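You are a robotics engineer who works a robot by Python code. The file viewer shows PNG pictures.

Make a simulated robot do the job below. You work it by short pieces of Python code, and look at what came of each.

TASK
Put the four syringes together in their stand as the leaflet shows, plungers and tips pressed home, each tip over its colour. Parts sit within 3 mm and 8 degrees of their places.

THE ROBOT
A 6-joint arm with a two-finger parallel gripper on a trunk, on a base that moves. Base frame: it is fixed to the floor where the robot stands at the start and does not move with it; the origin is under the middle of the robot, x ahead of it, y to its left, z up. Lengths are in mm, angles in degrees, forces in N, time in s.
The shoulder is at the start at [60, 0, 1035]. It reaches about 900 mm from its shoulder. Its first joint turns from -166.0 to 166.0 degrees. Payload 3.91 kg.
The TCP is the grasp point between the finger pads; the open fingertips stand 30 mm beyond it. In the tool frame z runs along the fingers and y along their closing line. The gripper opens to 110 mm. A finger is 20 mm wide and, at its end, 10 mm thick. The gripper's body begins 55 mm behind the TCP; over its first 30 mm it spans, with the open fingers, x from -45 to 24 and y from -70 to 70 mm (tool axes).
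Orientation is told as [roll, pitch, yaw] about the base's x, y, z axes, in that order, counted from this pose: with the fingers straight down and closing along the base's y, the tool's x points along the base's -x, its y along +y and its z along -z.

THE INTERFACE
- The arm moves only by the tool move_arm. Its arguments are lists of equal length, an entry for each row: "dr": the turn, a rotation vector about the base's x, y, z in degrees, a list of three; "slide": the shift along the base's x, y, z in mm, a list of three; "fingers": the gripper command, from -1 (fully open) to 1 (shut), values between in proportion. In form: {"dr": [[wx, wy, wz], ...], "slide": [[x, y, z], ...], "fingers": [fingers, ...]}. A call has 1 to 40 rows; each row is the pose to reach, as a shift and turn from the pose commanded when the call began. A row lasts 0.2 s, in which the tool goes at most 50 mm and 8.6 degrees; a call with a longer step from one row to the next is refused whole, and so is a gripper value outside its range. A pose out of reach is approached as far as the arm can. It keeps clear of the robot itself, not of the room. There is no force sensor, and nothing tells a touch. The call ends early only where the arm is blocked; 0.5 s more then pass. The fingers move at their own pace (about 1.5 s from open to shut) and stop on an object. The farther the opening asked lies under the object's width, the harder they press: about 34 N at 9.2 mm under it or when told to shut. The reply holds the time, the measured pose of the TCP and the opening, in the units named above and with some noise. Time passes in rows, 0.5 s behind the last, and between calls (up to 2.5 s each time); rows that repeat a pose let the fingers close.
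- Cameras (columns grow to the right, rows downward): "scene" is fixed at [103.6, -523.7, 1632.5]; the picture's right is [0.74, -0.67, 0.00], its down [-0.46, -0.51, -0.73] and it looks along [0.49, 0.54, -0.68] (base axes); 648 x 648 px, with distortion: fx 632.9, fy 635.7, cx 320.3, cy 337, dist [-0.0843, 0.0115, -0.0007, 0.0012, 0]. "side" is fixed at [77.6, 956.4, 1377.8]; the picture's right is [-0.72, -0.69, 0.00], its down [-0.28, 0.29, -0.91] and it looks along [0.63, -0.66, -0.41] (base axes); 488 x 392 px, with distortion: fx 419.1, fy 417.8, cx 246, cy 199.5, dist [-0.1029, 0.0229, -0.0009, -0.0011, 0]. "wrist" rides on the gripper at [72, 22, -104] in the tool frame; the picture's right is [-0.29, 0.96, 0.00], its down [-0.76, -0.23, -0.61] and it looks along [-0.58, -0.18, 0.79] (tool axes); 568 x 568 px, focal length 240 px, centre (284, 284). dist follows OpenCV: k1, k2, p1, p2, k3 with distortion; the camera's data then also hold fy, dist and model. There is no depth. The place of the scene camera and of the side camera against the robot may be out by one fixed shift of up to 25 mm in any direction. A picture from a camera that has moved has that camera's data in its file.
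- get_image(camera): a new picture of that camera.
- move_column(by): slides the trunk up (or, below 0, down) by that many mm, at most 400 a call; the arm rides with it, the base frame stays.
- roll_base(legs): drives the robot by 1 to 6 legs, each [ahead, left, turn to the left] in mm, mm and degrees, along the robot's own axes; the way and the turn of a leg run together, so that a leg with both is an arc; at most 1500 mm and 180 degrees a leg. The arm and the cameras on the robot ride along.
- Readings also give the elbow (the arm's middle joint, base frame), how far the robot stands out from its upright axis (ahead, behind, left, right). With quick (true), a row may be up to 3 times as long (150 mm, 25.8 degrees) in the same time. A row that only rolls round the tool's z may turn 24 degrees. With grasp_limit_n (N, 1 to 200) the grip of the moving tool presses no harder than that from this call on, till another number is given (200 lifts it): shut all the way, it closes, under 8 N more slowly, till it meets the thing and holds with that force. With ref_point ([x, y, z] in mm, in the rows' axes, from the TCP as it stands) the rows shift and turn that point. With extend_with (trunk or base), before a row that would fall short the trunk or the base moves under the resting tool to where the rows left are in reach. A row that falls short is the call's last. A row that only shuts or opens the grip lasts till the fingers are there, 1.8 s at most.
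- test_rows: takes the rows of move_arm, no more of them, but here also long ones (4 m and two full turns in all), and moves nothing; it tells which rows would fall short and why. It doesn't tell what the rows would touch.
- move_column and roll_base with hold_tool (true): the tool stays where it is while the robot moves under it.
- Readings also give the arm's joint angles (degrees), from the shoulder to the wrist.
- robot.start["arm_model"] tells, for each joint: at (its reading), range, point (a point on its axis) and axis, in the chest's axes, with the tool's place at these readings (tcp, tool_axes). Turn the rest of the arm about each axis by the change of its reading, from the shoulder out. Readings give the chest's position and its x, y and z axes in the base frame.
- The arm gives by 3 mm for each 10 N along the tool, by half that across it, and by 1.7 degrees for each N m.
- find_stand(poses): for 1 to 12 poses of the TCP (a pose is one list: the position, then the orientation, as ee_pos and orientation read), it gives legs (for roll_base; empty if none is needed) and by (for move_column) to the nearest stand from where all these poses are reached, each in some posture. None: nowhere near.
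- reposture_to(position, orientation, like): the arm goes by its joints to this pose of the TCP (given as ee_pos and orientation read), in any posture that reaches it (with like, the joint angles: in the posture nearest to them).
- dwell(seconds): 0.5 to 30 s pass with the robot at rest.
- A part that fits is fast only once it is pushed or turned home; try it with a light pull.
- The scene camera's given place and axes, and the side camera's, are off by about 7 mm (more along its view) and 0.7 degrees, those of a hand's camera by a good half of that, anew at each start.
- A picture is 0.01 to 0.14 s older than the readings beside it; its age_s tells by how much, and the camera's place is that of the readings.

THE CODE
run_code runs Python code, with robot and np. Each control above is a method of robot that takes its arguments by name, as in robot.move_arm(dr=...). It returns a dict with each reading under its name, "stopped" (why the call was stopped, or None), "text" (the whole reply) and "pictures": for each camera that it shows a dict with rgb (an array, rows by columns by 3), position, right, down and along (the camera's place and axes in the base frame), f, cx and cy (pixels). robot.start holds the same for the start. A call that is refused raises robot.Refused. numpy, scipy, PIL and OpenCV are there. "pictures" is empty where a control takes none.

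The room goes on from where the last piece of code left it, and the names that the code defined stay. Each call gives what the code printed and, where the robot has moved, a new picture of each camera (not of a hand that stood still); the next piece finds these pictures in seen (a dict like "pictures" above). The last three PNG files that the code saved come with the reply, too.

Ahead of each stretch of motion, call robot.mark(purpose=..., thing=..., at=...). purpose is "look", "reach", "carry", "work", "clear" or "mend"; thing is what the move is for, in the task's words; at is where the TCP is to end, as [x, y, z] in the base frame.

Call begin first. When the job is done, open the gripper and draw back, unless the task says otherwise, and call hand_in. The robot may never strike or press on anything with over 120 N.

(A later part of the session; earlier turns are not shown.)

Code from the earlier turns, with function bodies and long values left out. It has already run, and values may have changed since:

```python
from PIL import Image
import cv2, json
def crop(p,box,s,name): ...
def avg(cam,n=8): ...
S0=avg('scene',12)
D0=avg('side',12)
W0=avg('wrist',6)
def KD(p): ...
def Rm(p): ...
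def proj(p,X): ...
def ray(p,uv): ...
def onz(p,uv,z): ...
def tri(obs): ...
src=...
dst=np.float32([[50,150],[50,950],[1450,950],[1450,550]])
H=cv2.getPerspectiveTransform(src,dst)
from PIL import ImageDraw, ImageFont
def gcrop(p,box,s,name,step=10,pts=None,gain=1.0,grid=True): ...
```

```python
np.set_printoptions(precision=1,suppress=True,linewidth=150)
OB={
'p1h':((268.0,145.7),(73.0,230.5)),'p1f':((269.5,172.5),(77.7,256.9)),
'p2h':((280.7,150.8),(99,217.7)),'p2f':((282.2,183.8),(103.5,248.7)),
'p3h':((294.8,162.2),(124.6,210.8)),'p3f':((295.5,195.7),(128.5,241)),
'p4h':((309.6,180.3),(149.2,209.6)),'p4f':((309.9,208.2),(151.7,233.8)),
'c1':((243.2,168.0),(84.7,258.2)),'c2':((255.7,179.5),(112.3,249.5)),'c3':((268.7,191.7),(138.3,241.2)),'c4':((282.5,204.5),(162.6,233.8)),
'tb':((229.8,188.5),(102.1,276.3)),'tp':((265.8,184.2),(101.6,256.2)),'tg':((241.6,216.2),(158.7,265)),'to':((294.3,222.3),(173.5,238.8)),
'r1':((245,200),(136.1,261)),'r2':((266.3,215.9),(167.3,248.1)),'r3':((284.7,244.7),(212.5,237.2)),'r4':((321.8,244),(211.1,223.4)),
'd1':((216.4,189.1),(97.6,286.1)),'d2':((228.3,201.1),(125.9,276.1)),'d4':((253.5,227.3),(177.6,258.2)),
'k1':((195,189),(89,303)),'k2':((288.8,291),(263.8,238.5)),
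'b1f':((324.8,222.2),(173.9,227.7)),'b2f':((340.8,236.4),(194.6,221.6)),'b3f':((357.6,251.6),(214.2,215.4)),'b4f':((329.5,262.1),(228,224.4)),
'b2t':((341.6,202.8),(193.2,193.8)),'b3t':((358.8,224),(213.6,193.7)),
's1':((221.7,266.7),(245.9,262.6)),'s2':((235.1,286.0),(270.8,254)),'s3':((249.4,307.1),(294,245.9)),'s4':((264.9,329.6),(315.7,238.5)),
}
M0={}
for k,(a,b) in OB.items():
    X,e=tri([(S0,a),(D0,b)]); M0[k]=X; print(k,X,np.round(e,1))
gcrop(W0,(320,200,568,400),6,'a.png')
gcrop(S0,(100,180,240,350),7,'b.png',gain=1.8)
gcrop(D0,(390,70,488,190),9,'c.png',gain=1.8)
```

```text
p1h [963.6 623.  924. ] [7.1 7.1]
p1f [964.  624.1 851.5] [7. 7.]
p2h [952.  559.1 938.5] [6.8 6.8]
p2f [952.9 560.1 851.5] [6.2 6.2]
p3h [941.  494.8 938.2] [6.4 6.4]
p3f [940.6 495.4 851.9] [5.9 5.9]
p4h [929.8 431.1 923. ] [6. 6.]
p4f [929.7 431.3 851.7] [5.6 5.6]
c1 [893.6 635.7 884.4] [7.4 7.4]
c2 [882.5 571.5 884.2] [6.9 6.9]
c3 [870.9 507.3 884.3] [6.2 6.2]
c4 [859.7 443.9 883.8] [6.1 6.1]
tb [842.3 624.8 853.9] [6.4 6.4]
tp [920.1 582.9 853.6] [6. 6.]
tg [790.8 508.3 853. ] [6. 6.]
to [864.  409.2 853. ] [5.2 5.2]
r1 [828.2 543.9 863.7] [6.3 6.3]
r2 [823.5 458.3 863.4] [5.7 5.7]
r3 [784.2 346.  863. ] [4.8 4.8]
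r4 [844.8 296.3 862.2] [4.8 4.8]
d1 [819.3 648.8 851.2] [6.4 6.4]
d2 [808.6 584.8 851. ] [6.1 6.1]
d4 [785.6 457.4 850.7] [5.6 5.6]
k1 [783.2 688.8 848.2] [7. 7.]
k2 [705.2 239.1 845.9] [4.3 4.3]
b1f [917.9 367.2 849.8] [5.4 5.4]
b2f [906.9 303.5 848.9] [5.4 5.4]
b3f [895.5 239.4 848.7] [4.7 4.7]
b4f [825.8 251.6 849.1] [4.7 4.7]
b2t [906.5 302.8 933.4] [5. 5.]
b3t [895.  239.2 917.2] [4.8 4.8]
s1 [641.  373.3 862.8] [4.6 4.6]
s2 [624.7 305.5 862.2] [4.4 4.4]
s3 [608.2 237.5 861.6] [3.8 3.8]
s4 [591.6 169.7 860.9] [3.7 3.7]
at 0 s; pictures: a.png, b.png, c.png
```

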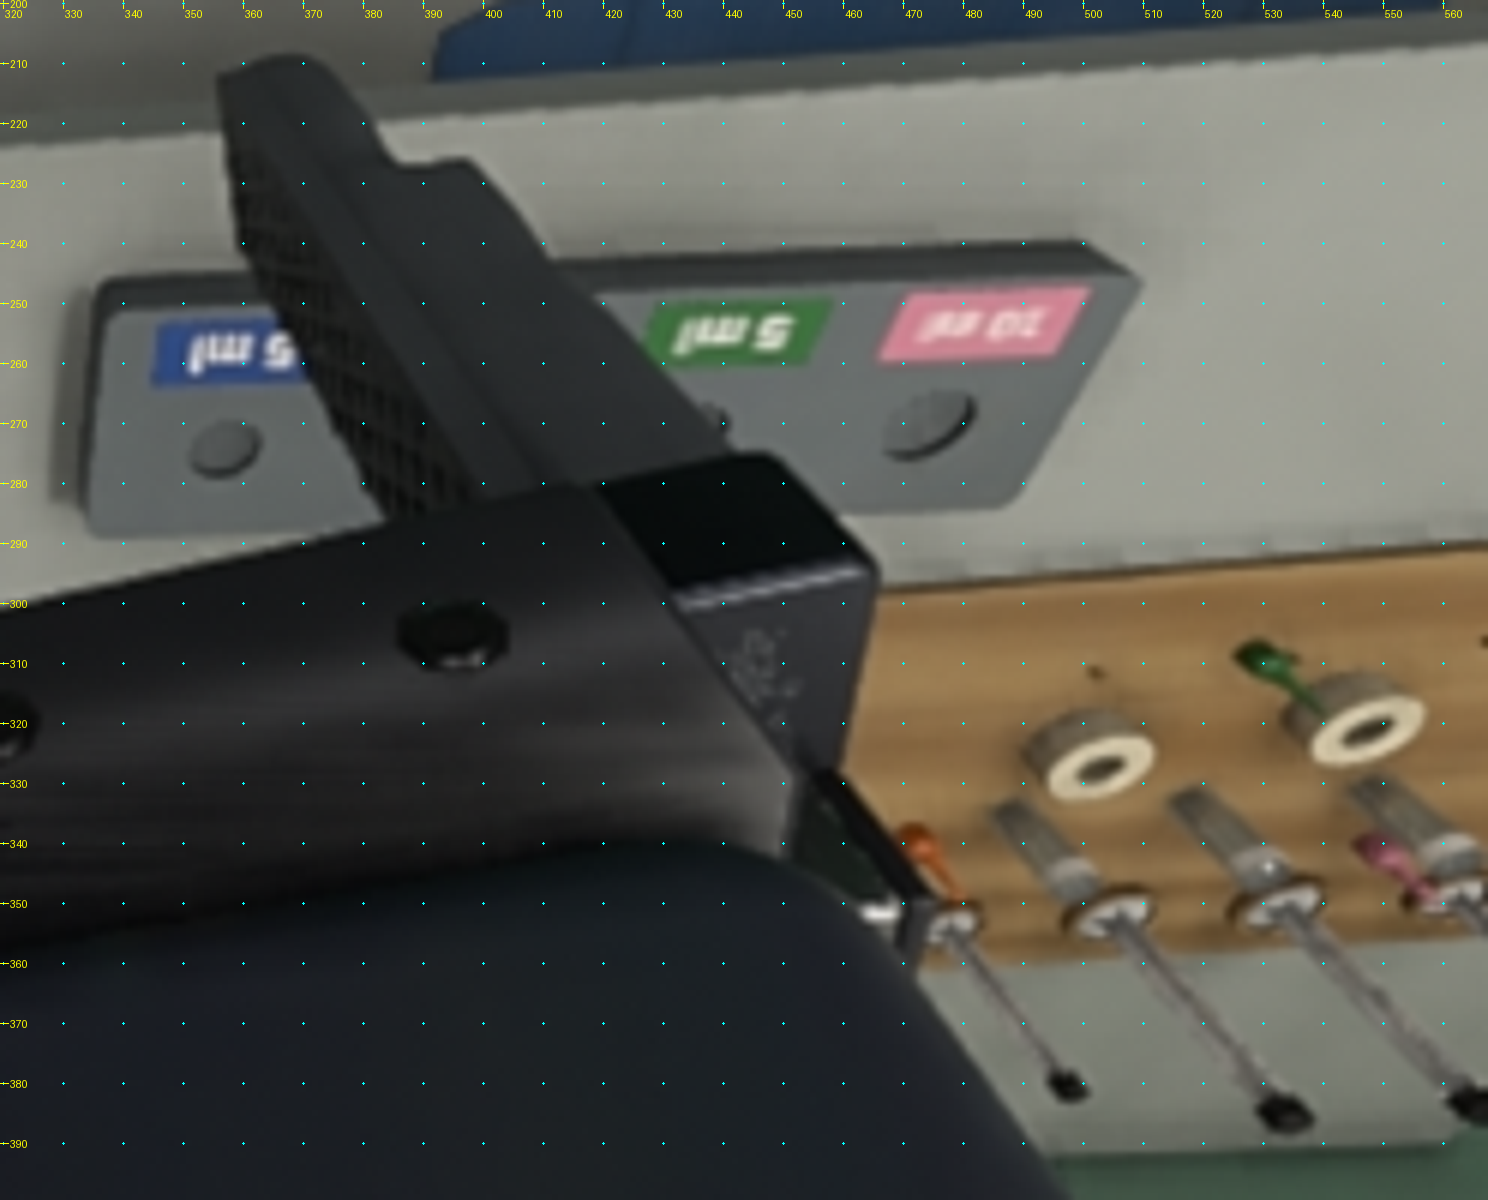

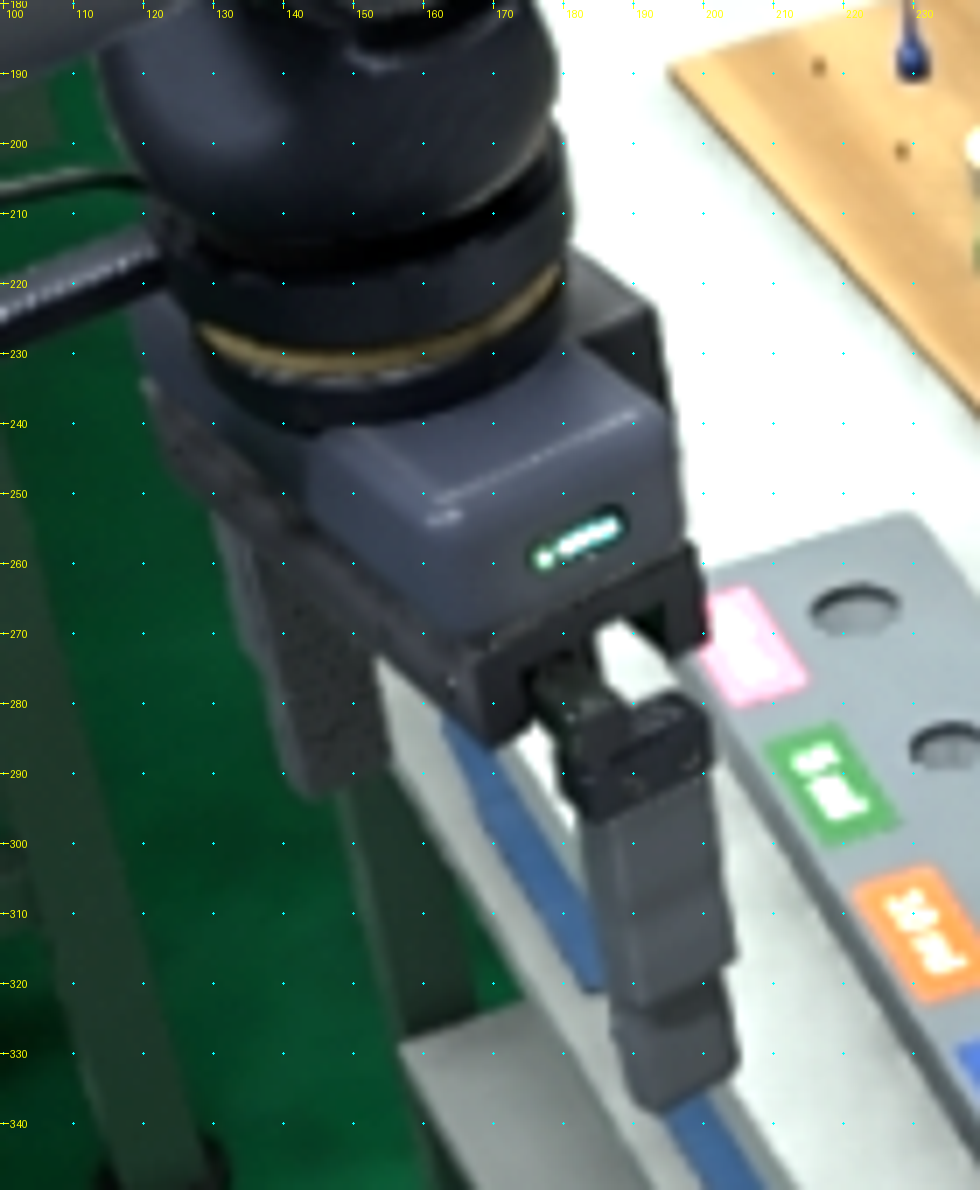

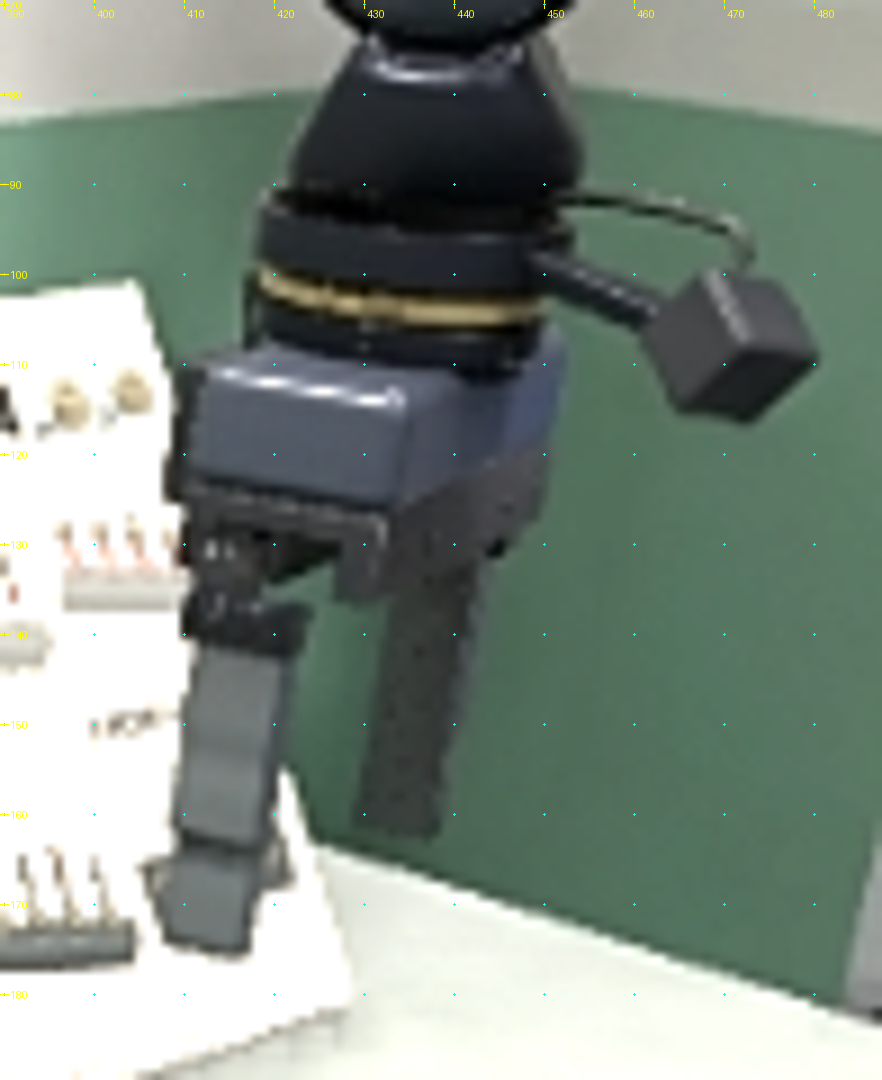

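```python
np.set_printoptions(precision=2,suppress=True,linewidth=150)
for i in range(5):
    r=robot.get_image(camera='wrist'); p=r['pictures']['wrist']
    print({k:v for k,v in r.items() if k not in('pictures','text')}, p['position'],p['right'],p['down'],p['along'])
print(r['text'])
print(repr(p['right']), [float(x) for x in p['right']])
# table edge
zt=843
for uv in [(160,288),(225,372),(300,485),(405,645),(320,137)]:
    print(uv,onz(S0,uv,zt))
for uv in [(10,239),(52,385),(268,294),(345,261),(487,200)]:
    print(uv,onz(D0,uv,zt))
for uv in [(0,241),(320,224),(567,206.5)]:
    print(uv,onz(W0,uv,zt))
WO={'s4':(357,274.3),'s1':(474.3,270.2),'r2':(502.8,327.4),'r1':(547.3,321.2),'p4h':(497.3,380.3),'p3h':(533.5,385),'d4':(502,311.5)}
for k,uv in WO.items(): print(k,uv,proj(W0,M0[k]),onz(W0,uv,M0[k][2])-M0[k])
```

```text
{'stopped': None, 'taken': ''} [ 309.1  104.5 1194.8] [ 0.29  0.96 -0.  ] [ 0.76 -0.23  0.61] [ 0.58 -0.18 -0.79]
{'stopped': None, 'taken': ''} [ 309.1  104.5 1194.8] [ 0.29  0.96 -0.  ] [ 0.76 -0.23  0.61] [ 0.58 -0.18 -0.79]
{'stopped': None, 'taken': ''} [ 309.1  104.5 1194.8] [ 0.29  0.96 -0.  ] [ 0.76 -0.23  0.61] [ 0.58 -0.18 -0.79]
{'stopped': None, 'taken': ''} [ 309.1  104.5 1194.8] [ 0.29  0.96 -0.  ] [ 0.76 -0.23  0.61] [ 0.58 -0.18 -0.79]
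{'stopped': None, 'taken': ''} [ 309.1  104.5 1194.8] [ 0.29  0.96 -0.  ] [ 0.76 -0.23  0.61] [ 0.58 -0.18 -0.79]
taken
array([ 0.29,  0.96, -0.  ]) [0.2908, 0.9567, -0.0004]
(160, 288) [[527.15 426.59 843.  ]]
(225, 372) [[488.39 149.41 843.  ]]
(300, 485) [[ 435.41 -111.06  843.  ]]
(405, 645) [[ 379.15 -372.14  843.  ]]
(320, 137) [[1214.71  710.14  843.  ]]
(10, 239) [[1180.34  710.78  843.  ]]
(52, 385) [[624.75 834.58 843.  ]]
(268, 294) [[538.33 409.59 843.  ]]
(345, 261) [[489.62 187.5  843.  ]]
(487, 200) [[ 341.1  -445.85  843.  ]]
(0, 241) [[ 348.98 -389.89  843.  ]]
(320, 224) [[471.33 113.34 843.  ]]
(567, 206.5) [[550.6 468.5 843. ]]
s4 (357, 274.3) [[367.1  281.81]] [[-21.29 -15.03   0.  ]]
s1 (474.3, 270.2) [[491.7  276.94]] [[-23.88 -30.79   0.  ]]
r2 (502.8, 327.4) [[518.54 335.53]] [[-37.32 -37.39   0.  ]]
r1 (547.3, 321.2) [[565.72 329.01]] [[-37.05 -43.73   0.  ]]
p4h (497.3, 380.3) [[512.04 390.59]] [[-54.52 -39.77   0.  ]]
p3h (533.5, 385) [[550.38 395.63]] [[-57.59 -46.9    0.  ]]
d4 (502, 311.5) [[518.42 318.91]] [[-33.04 -36.96   0.  ]]
at 0 s; pictures: none, as the robot has not moved
```

```python
from scipy.optimize import least_squares
from scipy.spatial.transform import Rotation as Rot
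R0=np.diag([-1.,1,-1])
def Rtool(o): return Rot.from_euler('xyz',o,degrees=True).as_matrix()@R0
CAMP=np.array([72,22,-104.])
st=robot.start
Rt=Rtool(st['orientation']); print(Rt.T@(W0['position']-st['ee_pos']), np.round(Rm(W0)@Rt,4))
def adj(p,dx,dw):
    q=dict(p); q['position']=p['position']+dx; R=Rm(p)@Rot.from_rotvec(np.radians(dw)).as_matrix().T
    q['right'],q['down'],q['along']=R; return q
def adjw(p,c):
    # correction in camera axes
    R=Rm(p); return adj(p,R.T@c[:3],R.T@c[3:6])
keys=list(OB.keys())
ee=np.array(st['ee_pos'])
FO=[('S',ee+[0,55,-30],(149.3,291.5)),('S',ee+[0,-65,-30],(199,336)),('D',ee+[0,65,-30],(413,175)),('D',ee+[0,-55,-30],(433.5,162))]
groups=[['p1f','p2f','p3f','p4f'],['c1','c2','c3','c4'],['tb','tp','tg','to'],['r1','r2','r3','r4'],['d1','d2','d4'],['k1','k2'],['b1f','b2f','b3f','b4f'],['s1','s2','s3','s4'],['p1h','p4h'],['p2h','p3h']]
vert=[('p1h','p1f'),('p2h','p2f'),('p3h','p3f'),('p4h','p4f'),('b2f','b2t'),('b3f','b3t')]
def unpack(x):
    sh=x[:3]; S=adj(S0,sh+x[3:6],x[6:9]); D=adj(D0,sh+x[9:12],x[12:15]); W=adjw(W0,x[15:21]); M={k:x[21+3*i:24+3*i] for i,k in enumerate(keys)}
    return S,D,W,M
def res(x):
    S,D,W,M=unpack(x); r=[x[:3]/13,x[3:6]/5,x[6:9]/.45,x[9:12]/5,x[12:15]/.45,x[15:18]/2.5,x[18:21]/.25]
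    X=np.array([M[k] for k in keys])
    r.append((proj(S,X)-[OB[k][0] for k in keys]).ravel()/.3); r.append((proj(D,X)-[OB[k][1] for k in keys]).ravel()/.3)
    r.append((proj(W,[M[k] for k in WO])-list(WO.values())).ravel()/.4)
    for c,X,uv in FO: r.append((proj(S if c=='S' else D,X)[0]-uv)/1.2)
    for g in groups:
        z=np.array([M[k][2] for k in g]); r.append((z-z.mean())/.3)
    for a,b in vert: r.append((M[a][:2]-M[b][:2])/.3)
    return np.concatenate(r)
x0=np.r_[np.zeros(21),np.concatenate([M0[k] for k in keys])]
sol=least_squares(res,x0); print(sol.cost,len(sol.fun),sol.x[:21])
S1,D1,W1,M1=unpack(sol.x)
cov=np.linalg.inv(sol.jac.T@sol.jac); sd=np.sqrt(np.diag(cov))
for i,k in enumerate(keys): print(k,M1[k],sd[21+3*i:24+3*i])
for c,X,uv in FO: print(proj(S1 if c=='S' else D1,X),uv)
zt=M1['k1'][2]-4
for uv in [(160,288),(225,372),(300,485),(405,645),(320,137)]:
    print(uv,onz(S1,uv,zt))
for uv in [(10,239),(52,385),(268,294),(345,261),(487,200)]:
    print(uv,onz(D1,uv,zt))
for uv in [(0,241),(320,224),(567,206.5)]:
    print(uv,onz(W1,uv,zt))
```

```text
[  72.08   21.5  -103.47] [[-0.29  0.96 -0.  ]
 [-0.76 -0.23 -0.61]
 [-0.58 -0.18  0.79]]
15.402002934029944 228 [  2.25   3.08 -15.16  -2.13   0.34  -2.62  -0.45   0.25  -0.07   2.46   0.12   0.38   0.07   0.1   -0.32   5.12   1.39  -1.69   0.06   0.29  -0.14]
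p1h [964.72 620.22 899.87] [4.38 3.71 2.3 ]
p1f [964.74 620.32 827.72] [4.38 3.71 2.62]
p2h [953.07 556.23 914.82] [4.17 3.43 2.23]
p2f [953.15 556.3  827.79] [4.18 3.44 2.61]
p3h [941.38 491.79 914.89] [3.99 3.17 2.22]
p3f [941.37 491.82 827.85] [4.   3.17 2.61]
p4h [930.04 427.77 899.83] [3.86 2.94 2.27]
p4f [930.07 427.75 827.88] [3.86 2.95 2.6 ]
c1 [894.87 632.64 860.34] [3.98 3.65 2.31]
c2 [883.55 568.27 860.37] [3.79 3.37 2.3 ]
c3 [871.86 504.07 860.44] [3.61 3.12 2.29]
c4 [860.29 440.53 860.42] [3.45 2.9  2.29]
tb [843.98 621.83 829.43] [3.69 3.53 2.39]
tp [921.31 579.63 829.41] [4.08 3.5  2.41]
tg [791.81 504.96 829.37] [3.18 2.99 2.36]
to [864.46 405.66 829.45] [3.49 2.81 2.39]
r1 [829.45 540.77 839.83] [3.4  3.19 2.26]
r2 [824.27 454.83 839.81] [3.26 2.86 2.26]
r3 [784.47 342.38 839.83] [2.92 2.49 2.25]
r4 [844.41 292.5  839.73] [3.25 2.5  2.28]
d1 [821.15 645.92 826.71] [3.6  3.59 2.32]
d2 [810.16 581.68 826.73] [3.42 3.31 2.31]
d4 [786.71 453.81 826.78] [3.07 2.8  2.29]
k1 [785.36 686.16 823.35] [3.51 3.71 2.28]
k2 [705.02 235.22 823.4 ] [2.45 2.14 2.25]
b1f [918.07 363.55 826.39] [3.81 2.81 2.54]
b2f [906.35 299.49 826.33] [3.62 2.6  2.54]
b3f [894.65 235.57 826.34] [3.54 2.47 2.54]
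b4f [825.53 247.82 826.38] [3.17 2.39 2.51]
b2t [906.31 299.47 910.74] [3.61 2.6  2.24]
b3t [894.61 235.59 894.85] [3.53 2.47 2.31]
s1 [641.75 369.34 839.41] [2.18 2.31 1.92]
s2 [624.97 301.68 839.41] [2.04 2.13 1.92]
s3 [607.9  233.54 839.36] [1.92 1.97 1.92]
s4 [590.74 165.61 839.29] [1.8  1.8  1.92]
[[149.36 291.01]] (149.3, 291.5)
[[197.98 335.48]] (199, 336)
[[411.73 175.46]] (413, 175)
[[433.21 161.93]] (433.5, 162)
(160, 288) [[523.07 419.3  819.35]]
(225, 372) [[485.28 145.3  819.35]]
(300, 485) [[ 433.02 -113.59  819.35]]
(405, 645) [[ 377.17 -374.57  819.35]]
(320, 137) [[1200.82  692.89  819.35]]
(10, 239) [[1196.27  705.39  819.35]]
(52, 385) [[635.72 833.61 819.35]]
(268, 294) [[545.28 403.38 819.35]]
(345, 261) [[494.49 178.83 819.35]]
(487, 200) [[ 340.12 -460.65  819.35]]
(0, 241) [[ 355.85 -417.99  819.35]]
(320, 224) [[484.61 120.79 819.35]]
(567, 206.5) [[568.46 503.5  819.35]]
at 0 s; pictures: none, as the robot has not moved
```

```python
print('cart foot',onz(S1,(122,352),0),onz(W1,(562,115),0))
print('table leg',onz(S1,(165,395),0))
am=robot.start['arm_model']
nn=np.array([np.cos(np.radians(-13)),np.sin(np.radians(-13))]); tt=np.array([-nn[1],nn[0]])
for k in M1: print(k,round(M1[k][:2]@nn),round(M1[k][:2]@tt),end=' | ')
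print()
for X in [(523.07,419.3),(485.28,145.3),(433.02,-113.59),(377.17,-374.57),(635.72,833.61),(545.28,403.38),(494.49,178.83),(355.85,-417.99),(484.61,120.79),(568.46,503.5)]: print(np.array(X)@nn,np.array(X)@tt)
poses=[list(M1[k][:2])+[z,0,0,-12] for k,z in [('p1h',900),('p1h',1020),('b3f',890),('b3f',1020),('s4',880),('s4',1060),('s1',880),('tp',855)]]
print(robot.find_stand(poses=poses)['text'])
gcrop(W0,(0,0,568,284),2.6,'a.png',step=50,gain=1.5)
gcrop(S0,(0,250,400,648),3,'b.png',step=50,gain=1.5)
```

```text
cart foot [[ 655.57 1163.72    0.  ]] [[ 682.24 1187.19    0.  ]]
table leg [[662.54 880.58  -0.  ]]
p1h 800 821 | p1f 800 821 | p2h 804 756 | p2f 804 756 | p3h 807 691 | p3f 807 691 | p4h 810 626 | p4f 810 626 | c1 730 818 | c2 733 752 | c3 736 687 | c4 739 623 | tb 682 796 | tp 767 772 | tg 658 670 | to 751 590 | r1 687 713 | r2 701 629 | r3 687 510 | r4 757 475 | d1 655 814 | d2 659 749 | d4 664 619 | k1 611 845 | k2 634 388 | b1f 813 561 | b2f 816 496 | b3f 819 431 | b4f 749 427 | b2t 816 496 | b3t 819 431 | s1 542 504 | s2 541 435 | s3 540 364 | s4 538 294 | 
415.3417727008304 526.2185161600946
440.1569168428153 250.7402180652855
447.47391571622217 -13.270390106974455
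451.76307376062874 -280.12500599973
431.9050891736805 955.2505139731019
440.5637526248648 515.7027076456909
441.5882562873376 285.48264554804143
440.7568787590181 -327.22811069131615
445.01763924137737 226.707690570989
440.6275511656788 618.4710039716795
legs: None
by: None
at 0 s; pictures: scene, wrist, side, a.png, b.png
```

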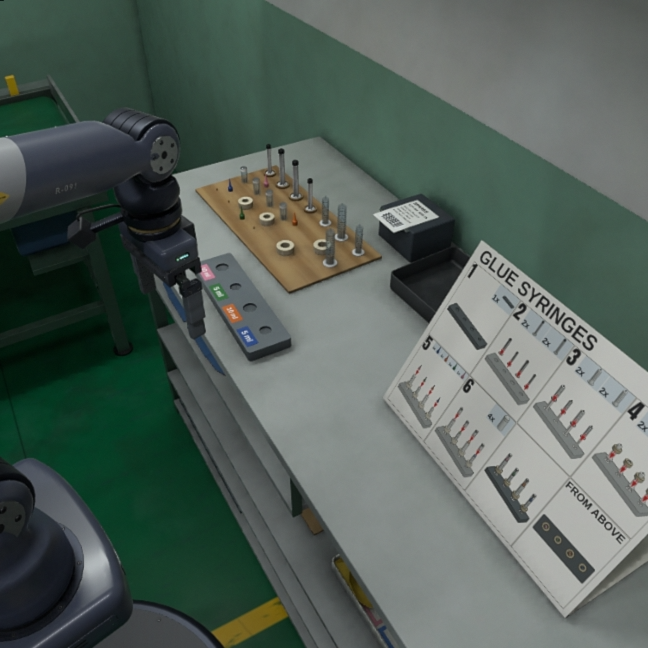

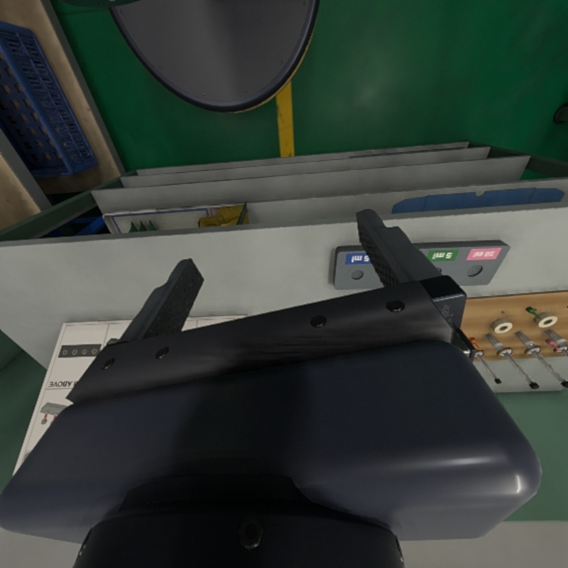

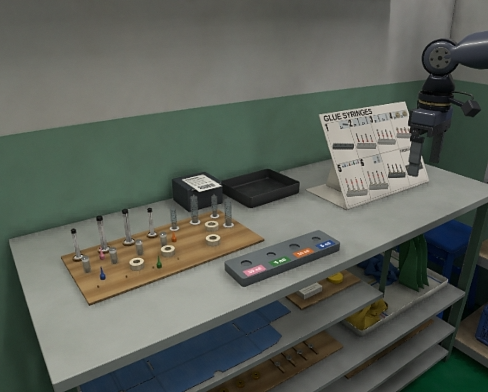

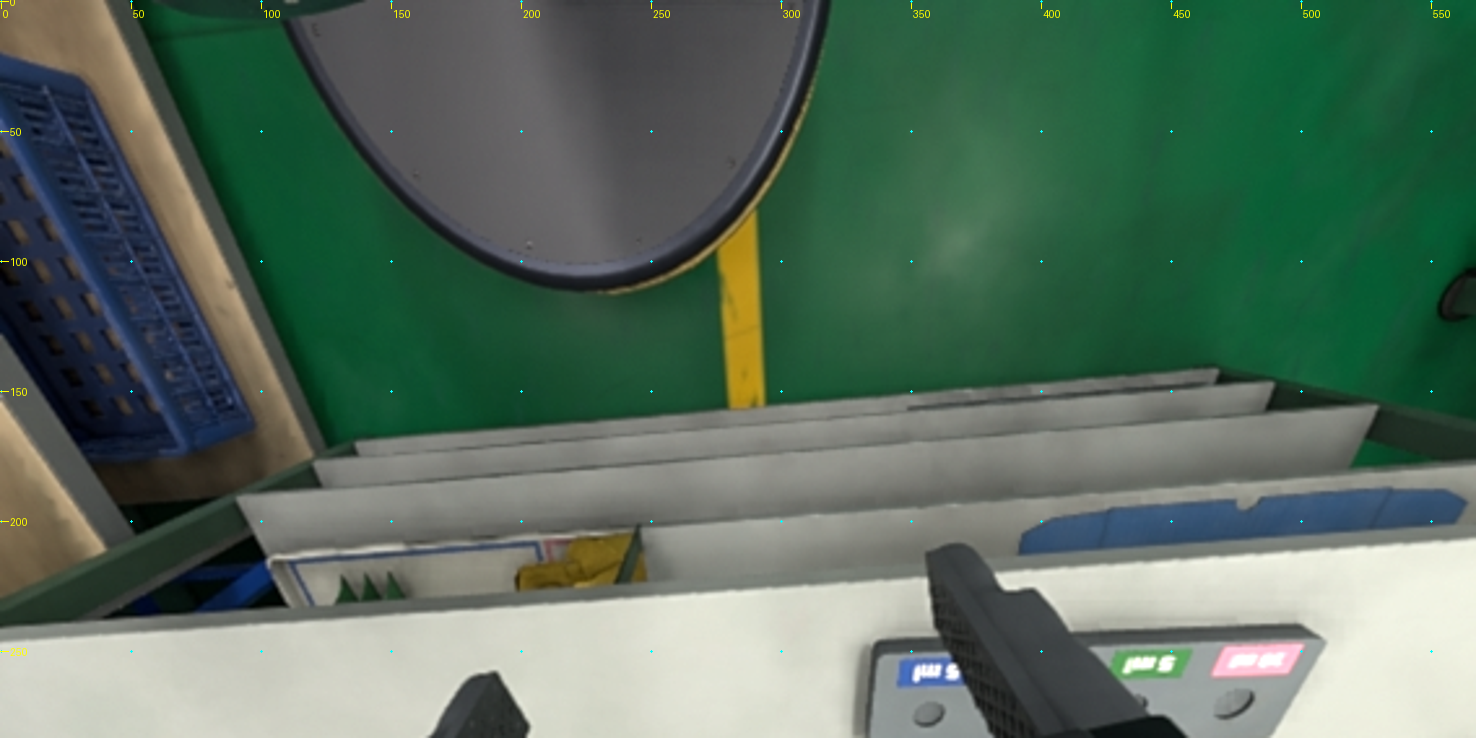

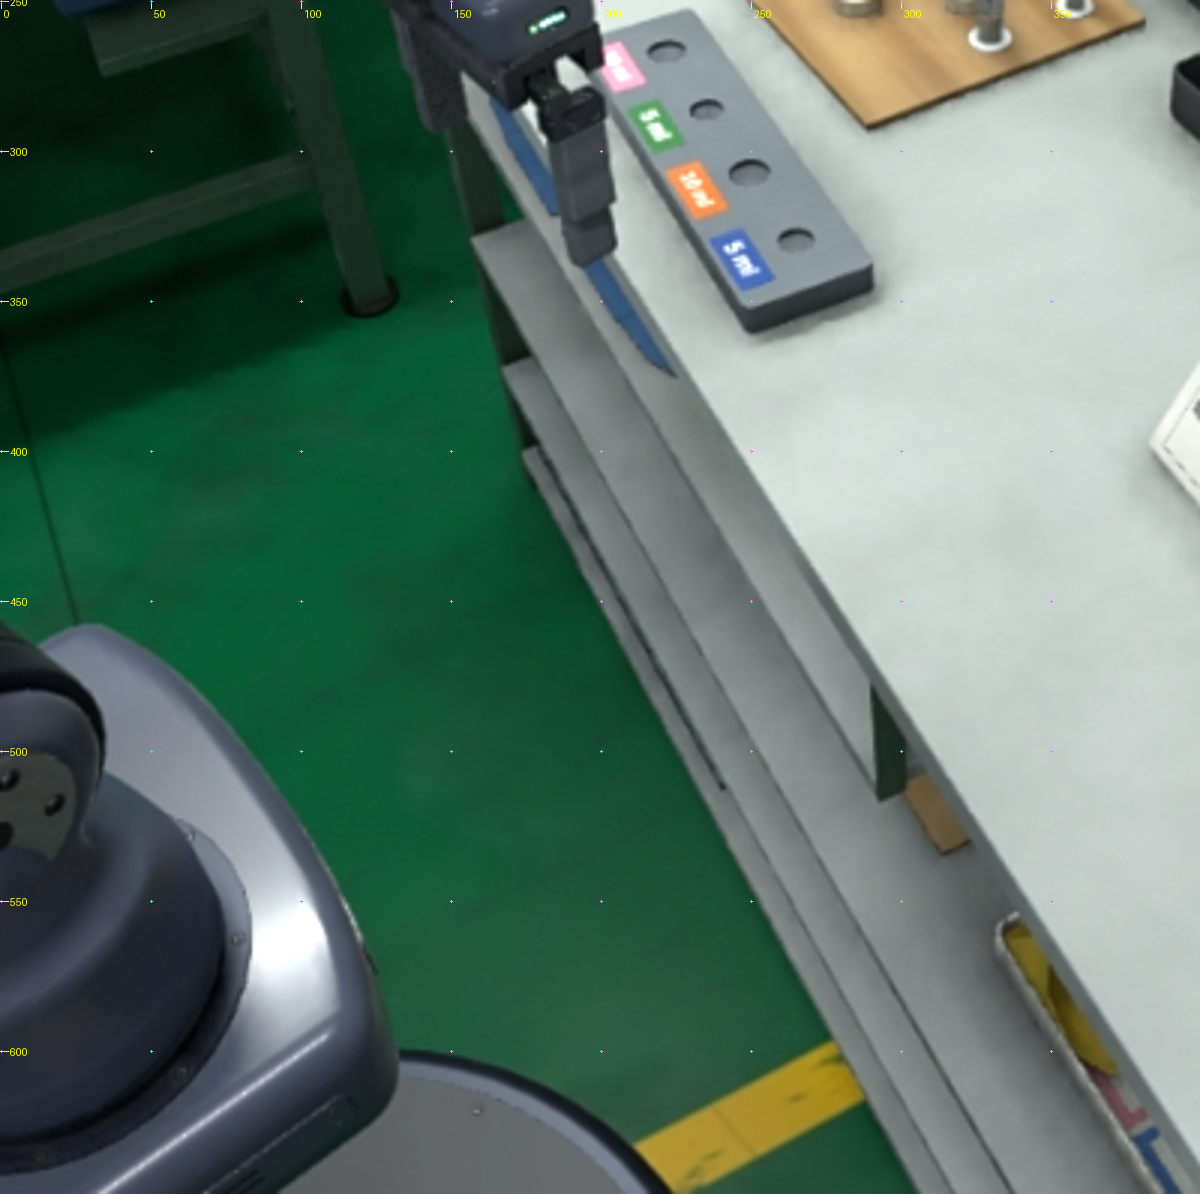

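```python
for a,b in [((157.3,328.7),(529.5,155.5)),((167.3,371.3),(489.5,146.2)),((174,399.7),(468,141))]:
    X,e=tri([(S1,a),(W1,b)]); print(X,e,X[:2]@nn,X[:2]@tt)
for z in (880,950,1020):
  for R in (640,660,680,700,720):
    d=np.array([60+R,0,z])-ee
    r=robot.test_rows(dr=[[0,0,0]],slide=[list(d)],fingers=[-1]); print(z,R,r['text'][:260].replace('\n',' | '))
print(robot.find_stand(poses=poses[:1])['text'])
print(robot.find_stand(poses=[poses[0],poses[2],poses[4]])['text'])
```

```text
[662.58 810.25 354.65] [0.9599122144213237, 0.959912214421074] 463.33066251722636 938.5356015914748
[658.64 803.31 180.53] [0.33097461766532066, 0.3309746176652266] 461.05029887445613 930.881714128164
[661.04 810.66  37.4 ] [0.1258767286748714, 0.1258767286749625] 461.73716332886283 938.5794813592053
880 640 every row is in reach
880 660 every row is in reach
880 680 every row is in reach
880 700 every row is in reach
880 720 would fall short: row 1 (row 1: joint 3 at its end (1 is at the shoulder); short by 26.0 mm and 0.0 degrees; no clear posture reaches the last pose from here; it does with the base 100.0 mm ahead and 0.0 to the left; it does with the tool turned by [0.0, -30.0
950 640 every row is in reach
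950 660 every row is in reach
950 680 every row is in reach
950 700 would fall short: row 1 (row 1: joint 3 at its end (1 is at the shoulder); short by 13.0 mm and 0.0 degrees; the last pose is in reach with the trunk moved by 100.0 mm; with extend_with the robot looks for a place from which the rows are in reach)
950 720 would fall short: row 1 (row 1: joint 3 at its end (1 is at the shoulder); short by 36.0 mm and 0.0 degrees; no clear posture reaches the last pose from here; it does with the base 100.0 mm ahead and 0.0 to the left; it does with the tool turned by [0.0, -30.0
1020 640 every row is in reach
1020 660 every row is in reach
1020 680 would fall short: row 1 (row 1: joint 3 at its end (1 is at the shoulder); short by 7.0 mm and 0.0 degrees; the last pose is in reach with the trunk moved by 50.0 mm; with extend_with the robot looks for a place from which the rows are in reach)
1020 700 would fall short: row 1 (row 1: joint 3 at its end (1 is at the shoulder); short by 29.0 mm and 0.0 degrees; no clear posture reaches the last pose from here; it does with the base 100.0 mm ahead and 0.0 to the left; it does with the tool turned by [0.0, -30.0
1020 720 would fall short: row 1 (row 1: joint 3 at its end (1 is at the shoulder); short by 51.0 mm and 0.0 degrees; no clear posture reaches the last pose from here; it does with the base 100.0 mm ahead and 0.0 to the left; it does with the tool turned by [0.0, -30.0
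legs: [[300.0, 675.0, 0.0]]
by: 0.0
legs: None
by: None
at 0 s; pictures: scene, wrist, side
```

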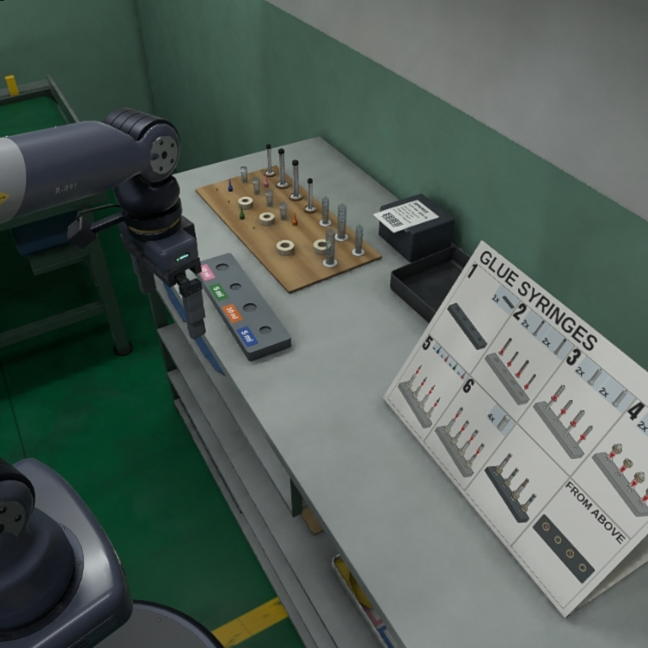

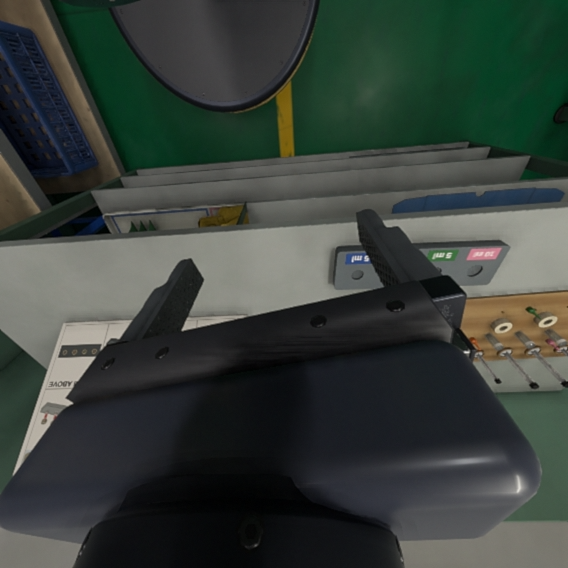

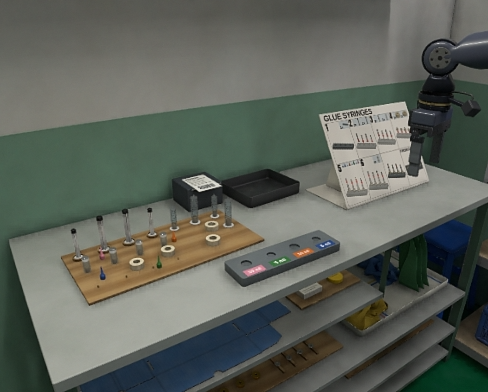

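```python
robot.mark(purpose='reach',thing='syringe parts and stand',at=[641,625,1091])
r=robot.roll_base(legs=[[260,542,0]]); print(r['text']); last=r
```

```text
t: 3.3
ee_pos: [635.6, 633.6, 1092.0]
orientation: [-0.1, 0.2, 0.1]
gripper_width: 110.0
joint angles: [-14.3, 6.2, 0.0, 96.6, 0.0, 77.3, 14.3]
elbow: [325.3, 551.3, 1399.7]
trunk travel left (down, up): [-475.0, 115.0]
robot x, y, heading: [254.6, 550.3, 0.1]
stands out: [428.0, 296.0, 296.0, 296.0]
chest position: [255.6, 552.1, 1035.1]
chest axes: [[1.0, 0.0016, -0.0007], [-0.0016, 1.0, -0.0016], [0.0007, 0.0016, 1.0]]
at 3 s; pictures: scene, wrist, side
```

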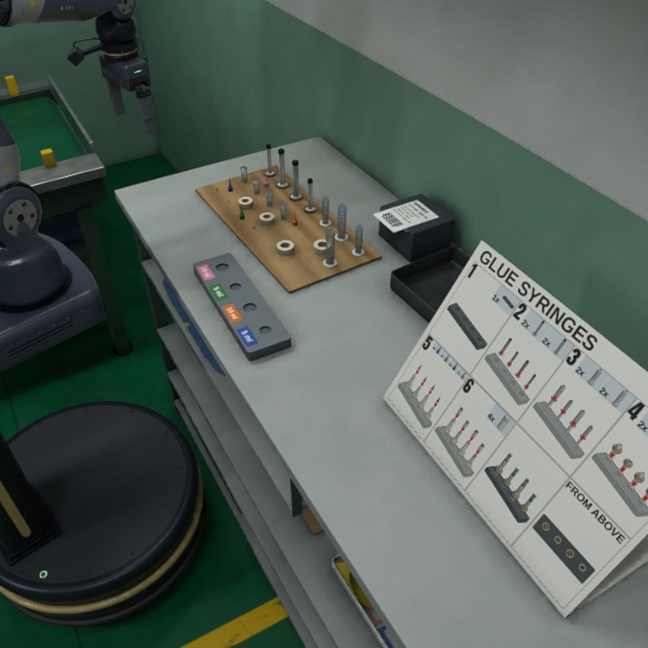

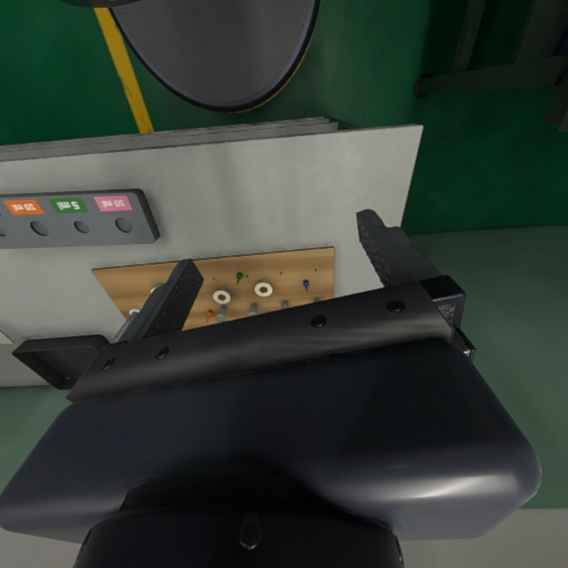

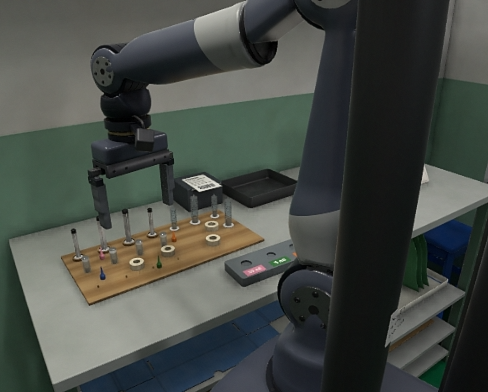

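```python
Wa=avg('wrist',8); Sa=avg('scene',4); Da=avg('side',4)
Rt=Rtool(last['orientation']); print(Wa['position'],seen['wrist']['position'],Rt.T@(Wa['position']-last['ee_pos'])); print(np.array2string(Rm(Wa)@Rt,precision=4))
Wa1=adjw(Wa,sol.x[15:21])
pp=proj(Wa1,[M1[k] for k in keys])
gcrop(Wa,(0,175,180,280),8,'a.png',pts=pp)
gcrop(Wa,(190,235,350,330),9,'b.png',pts=pp)
gcrop(Wa,(140,190,470,350),4.5,'c.png',gain=2.5)
```

```text
[ 563.9  655.9 1194.5] [ 563.9  655.9 1194.5] [  72.02   22.25 -102.29]
[[-0.2906  0.9569  0.0004]
 [-0.7582 -0.2299 -0.6101]
 [-0.5838 -0.1776  0.7923]]
at 3 s; pictures: a.png, b.png, c.png
```

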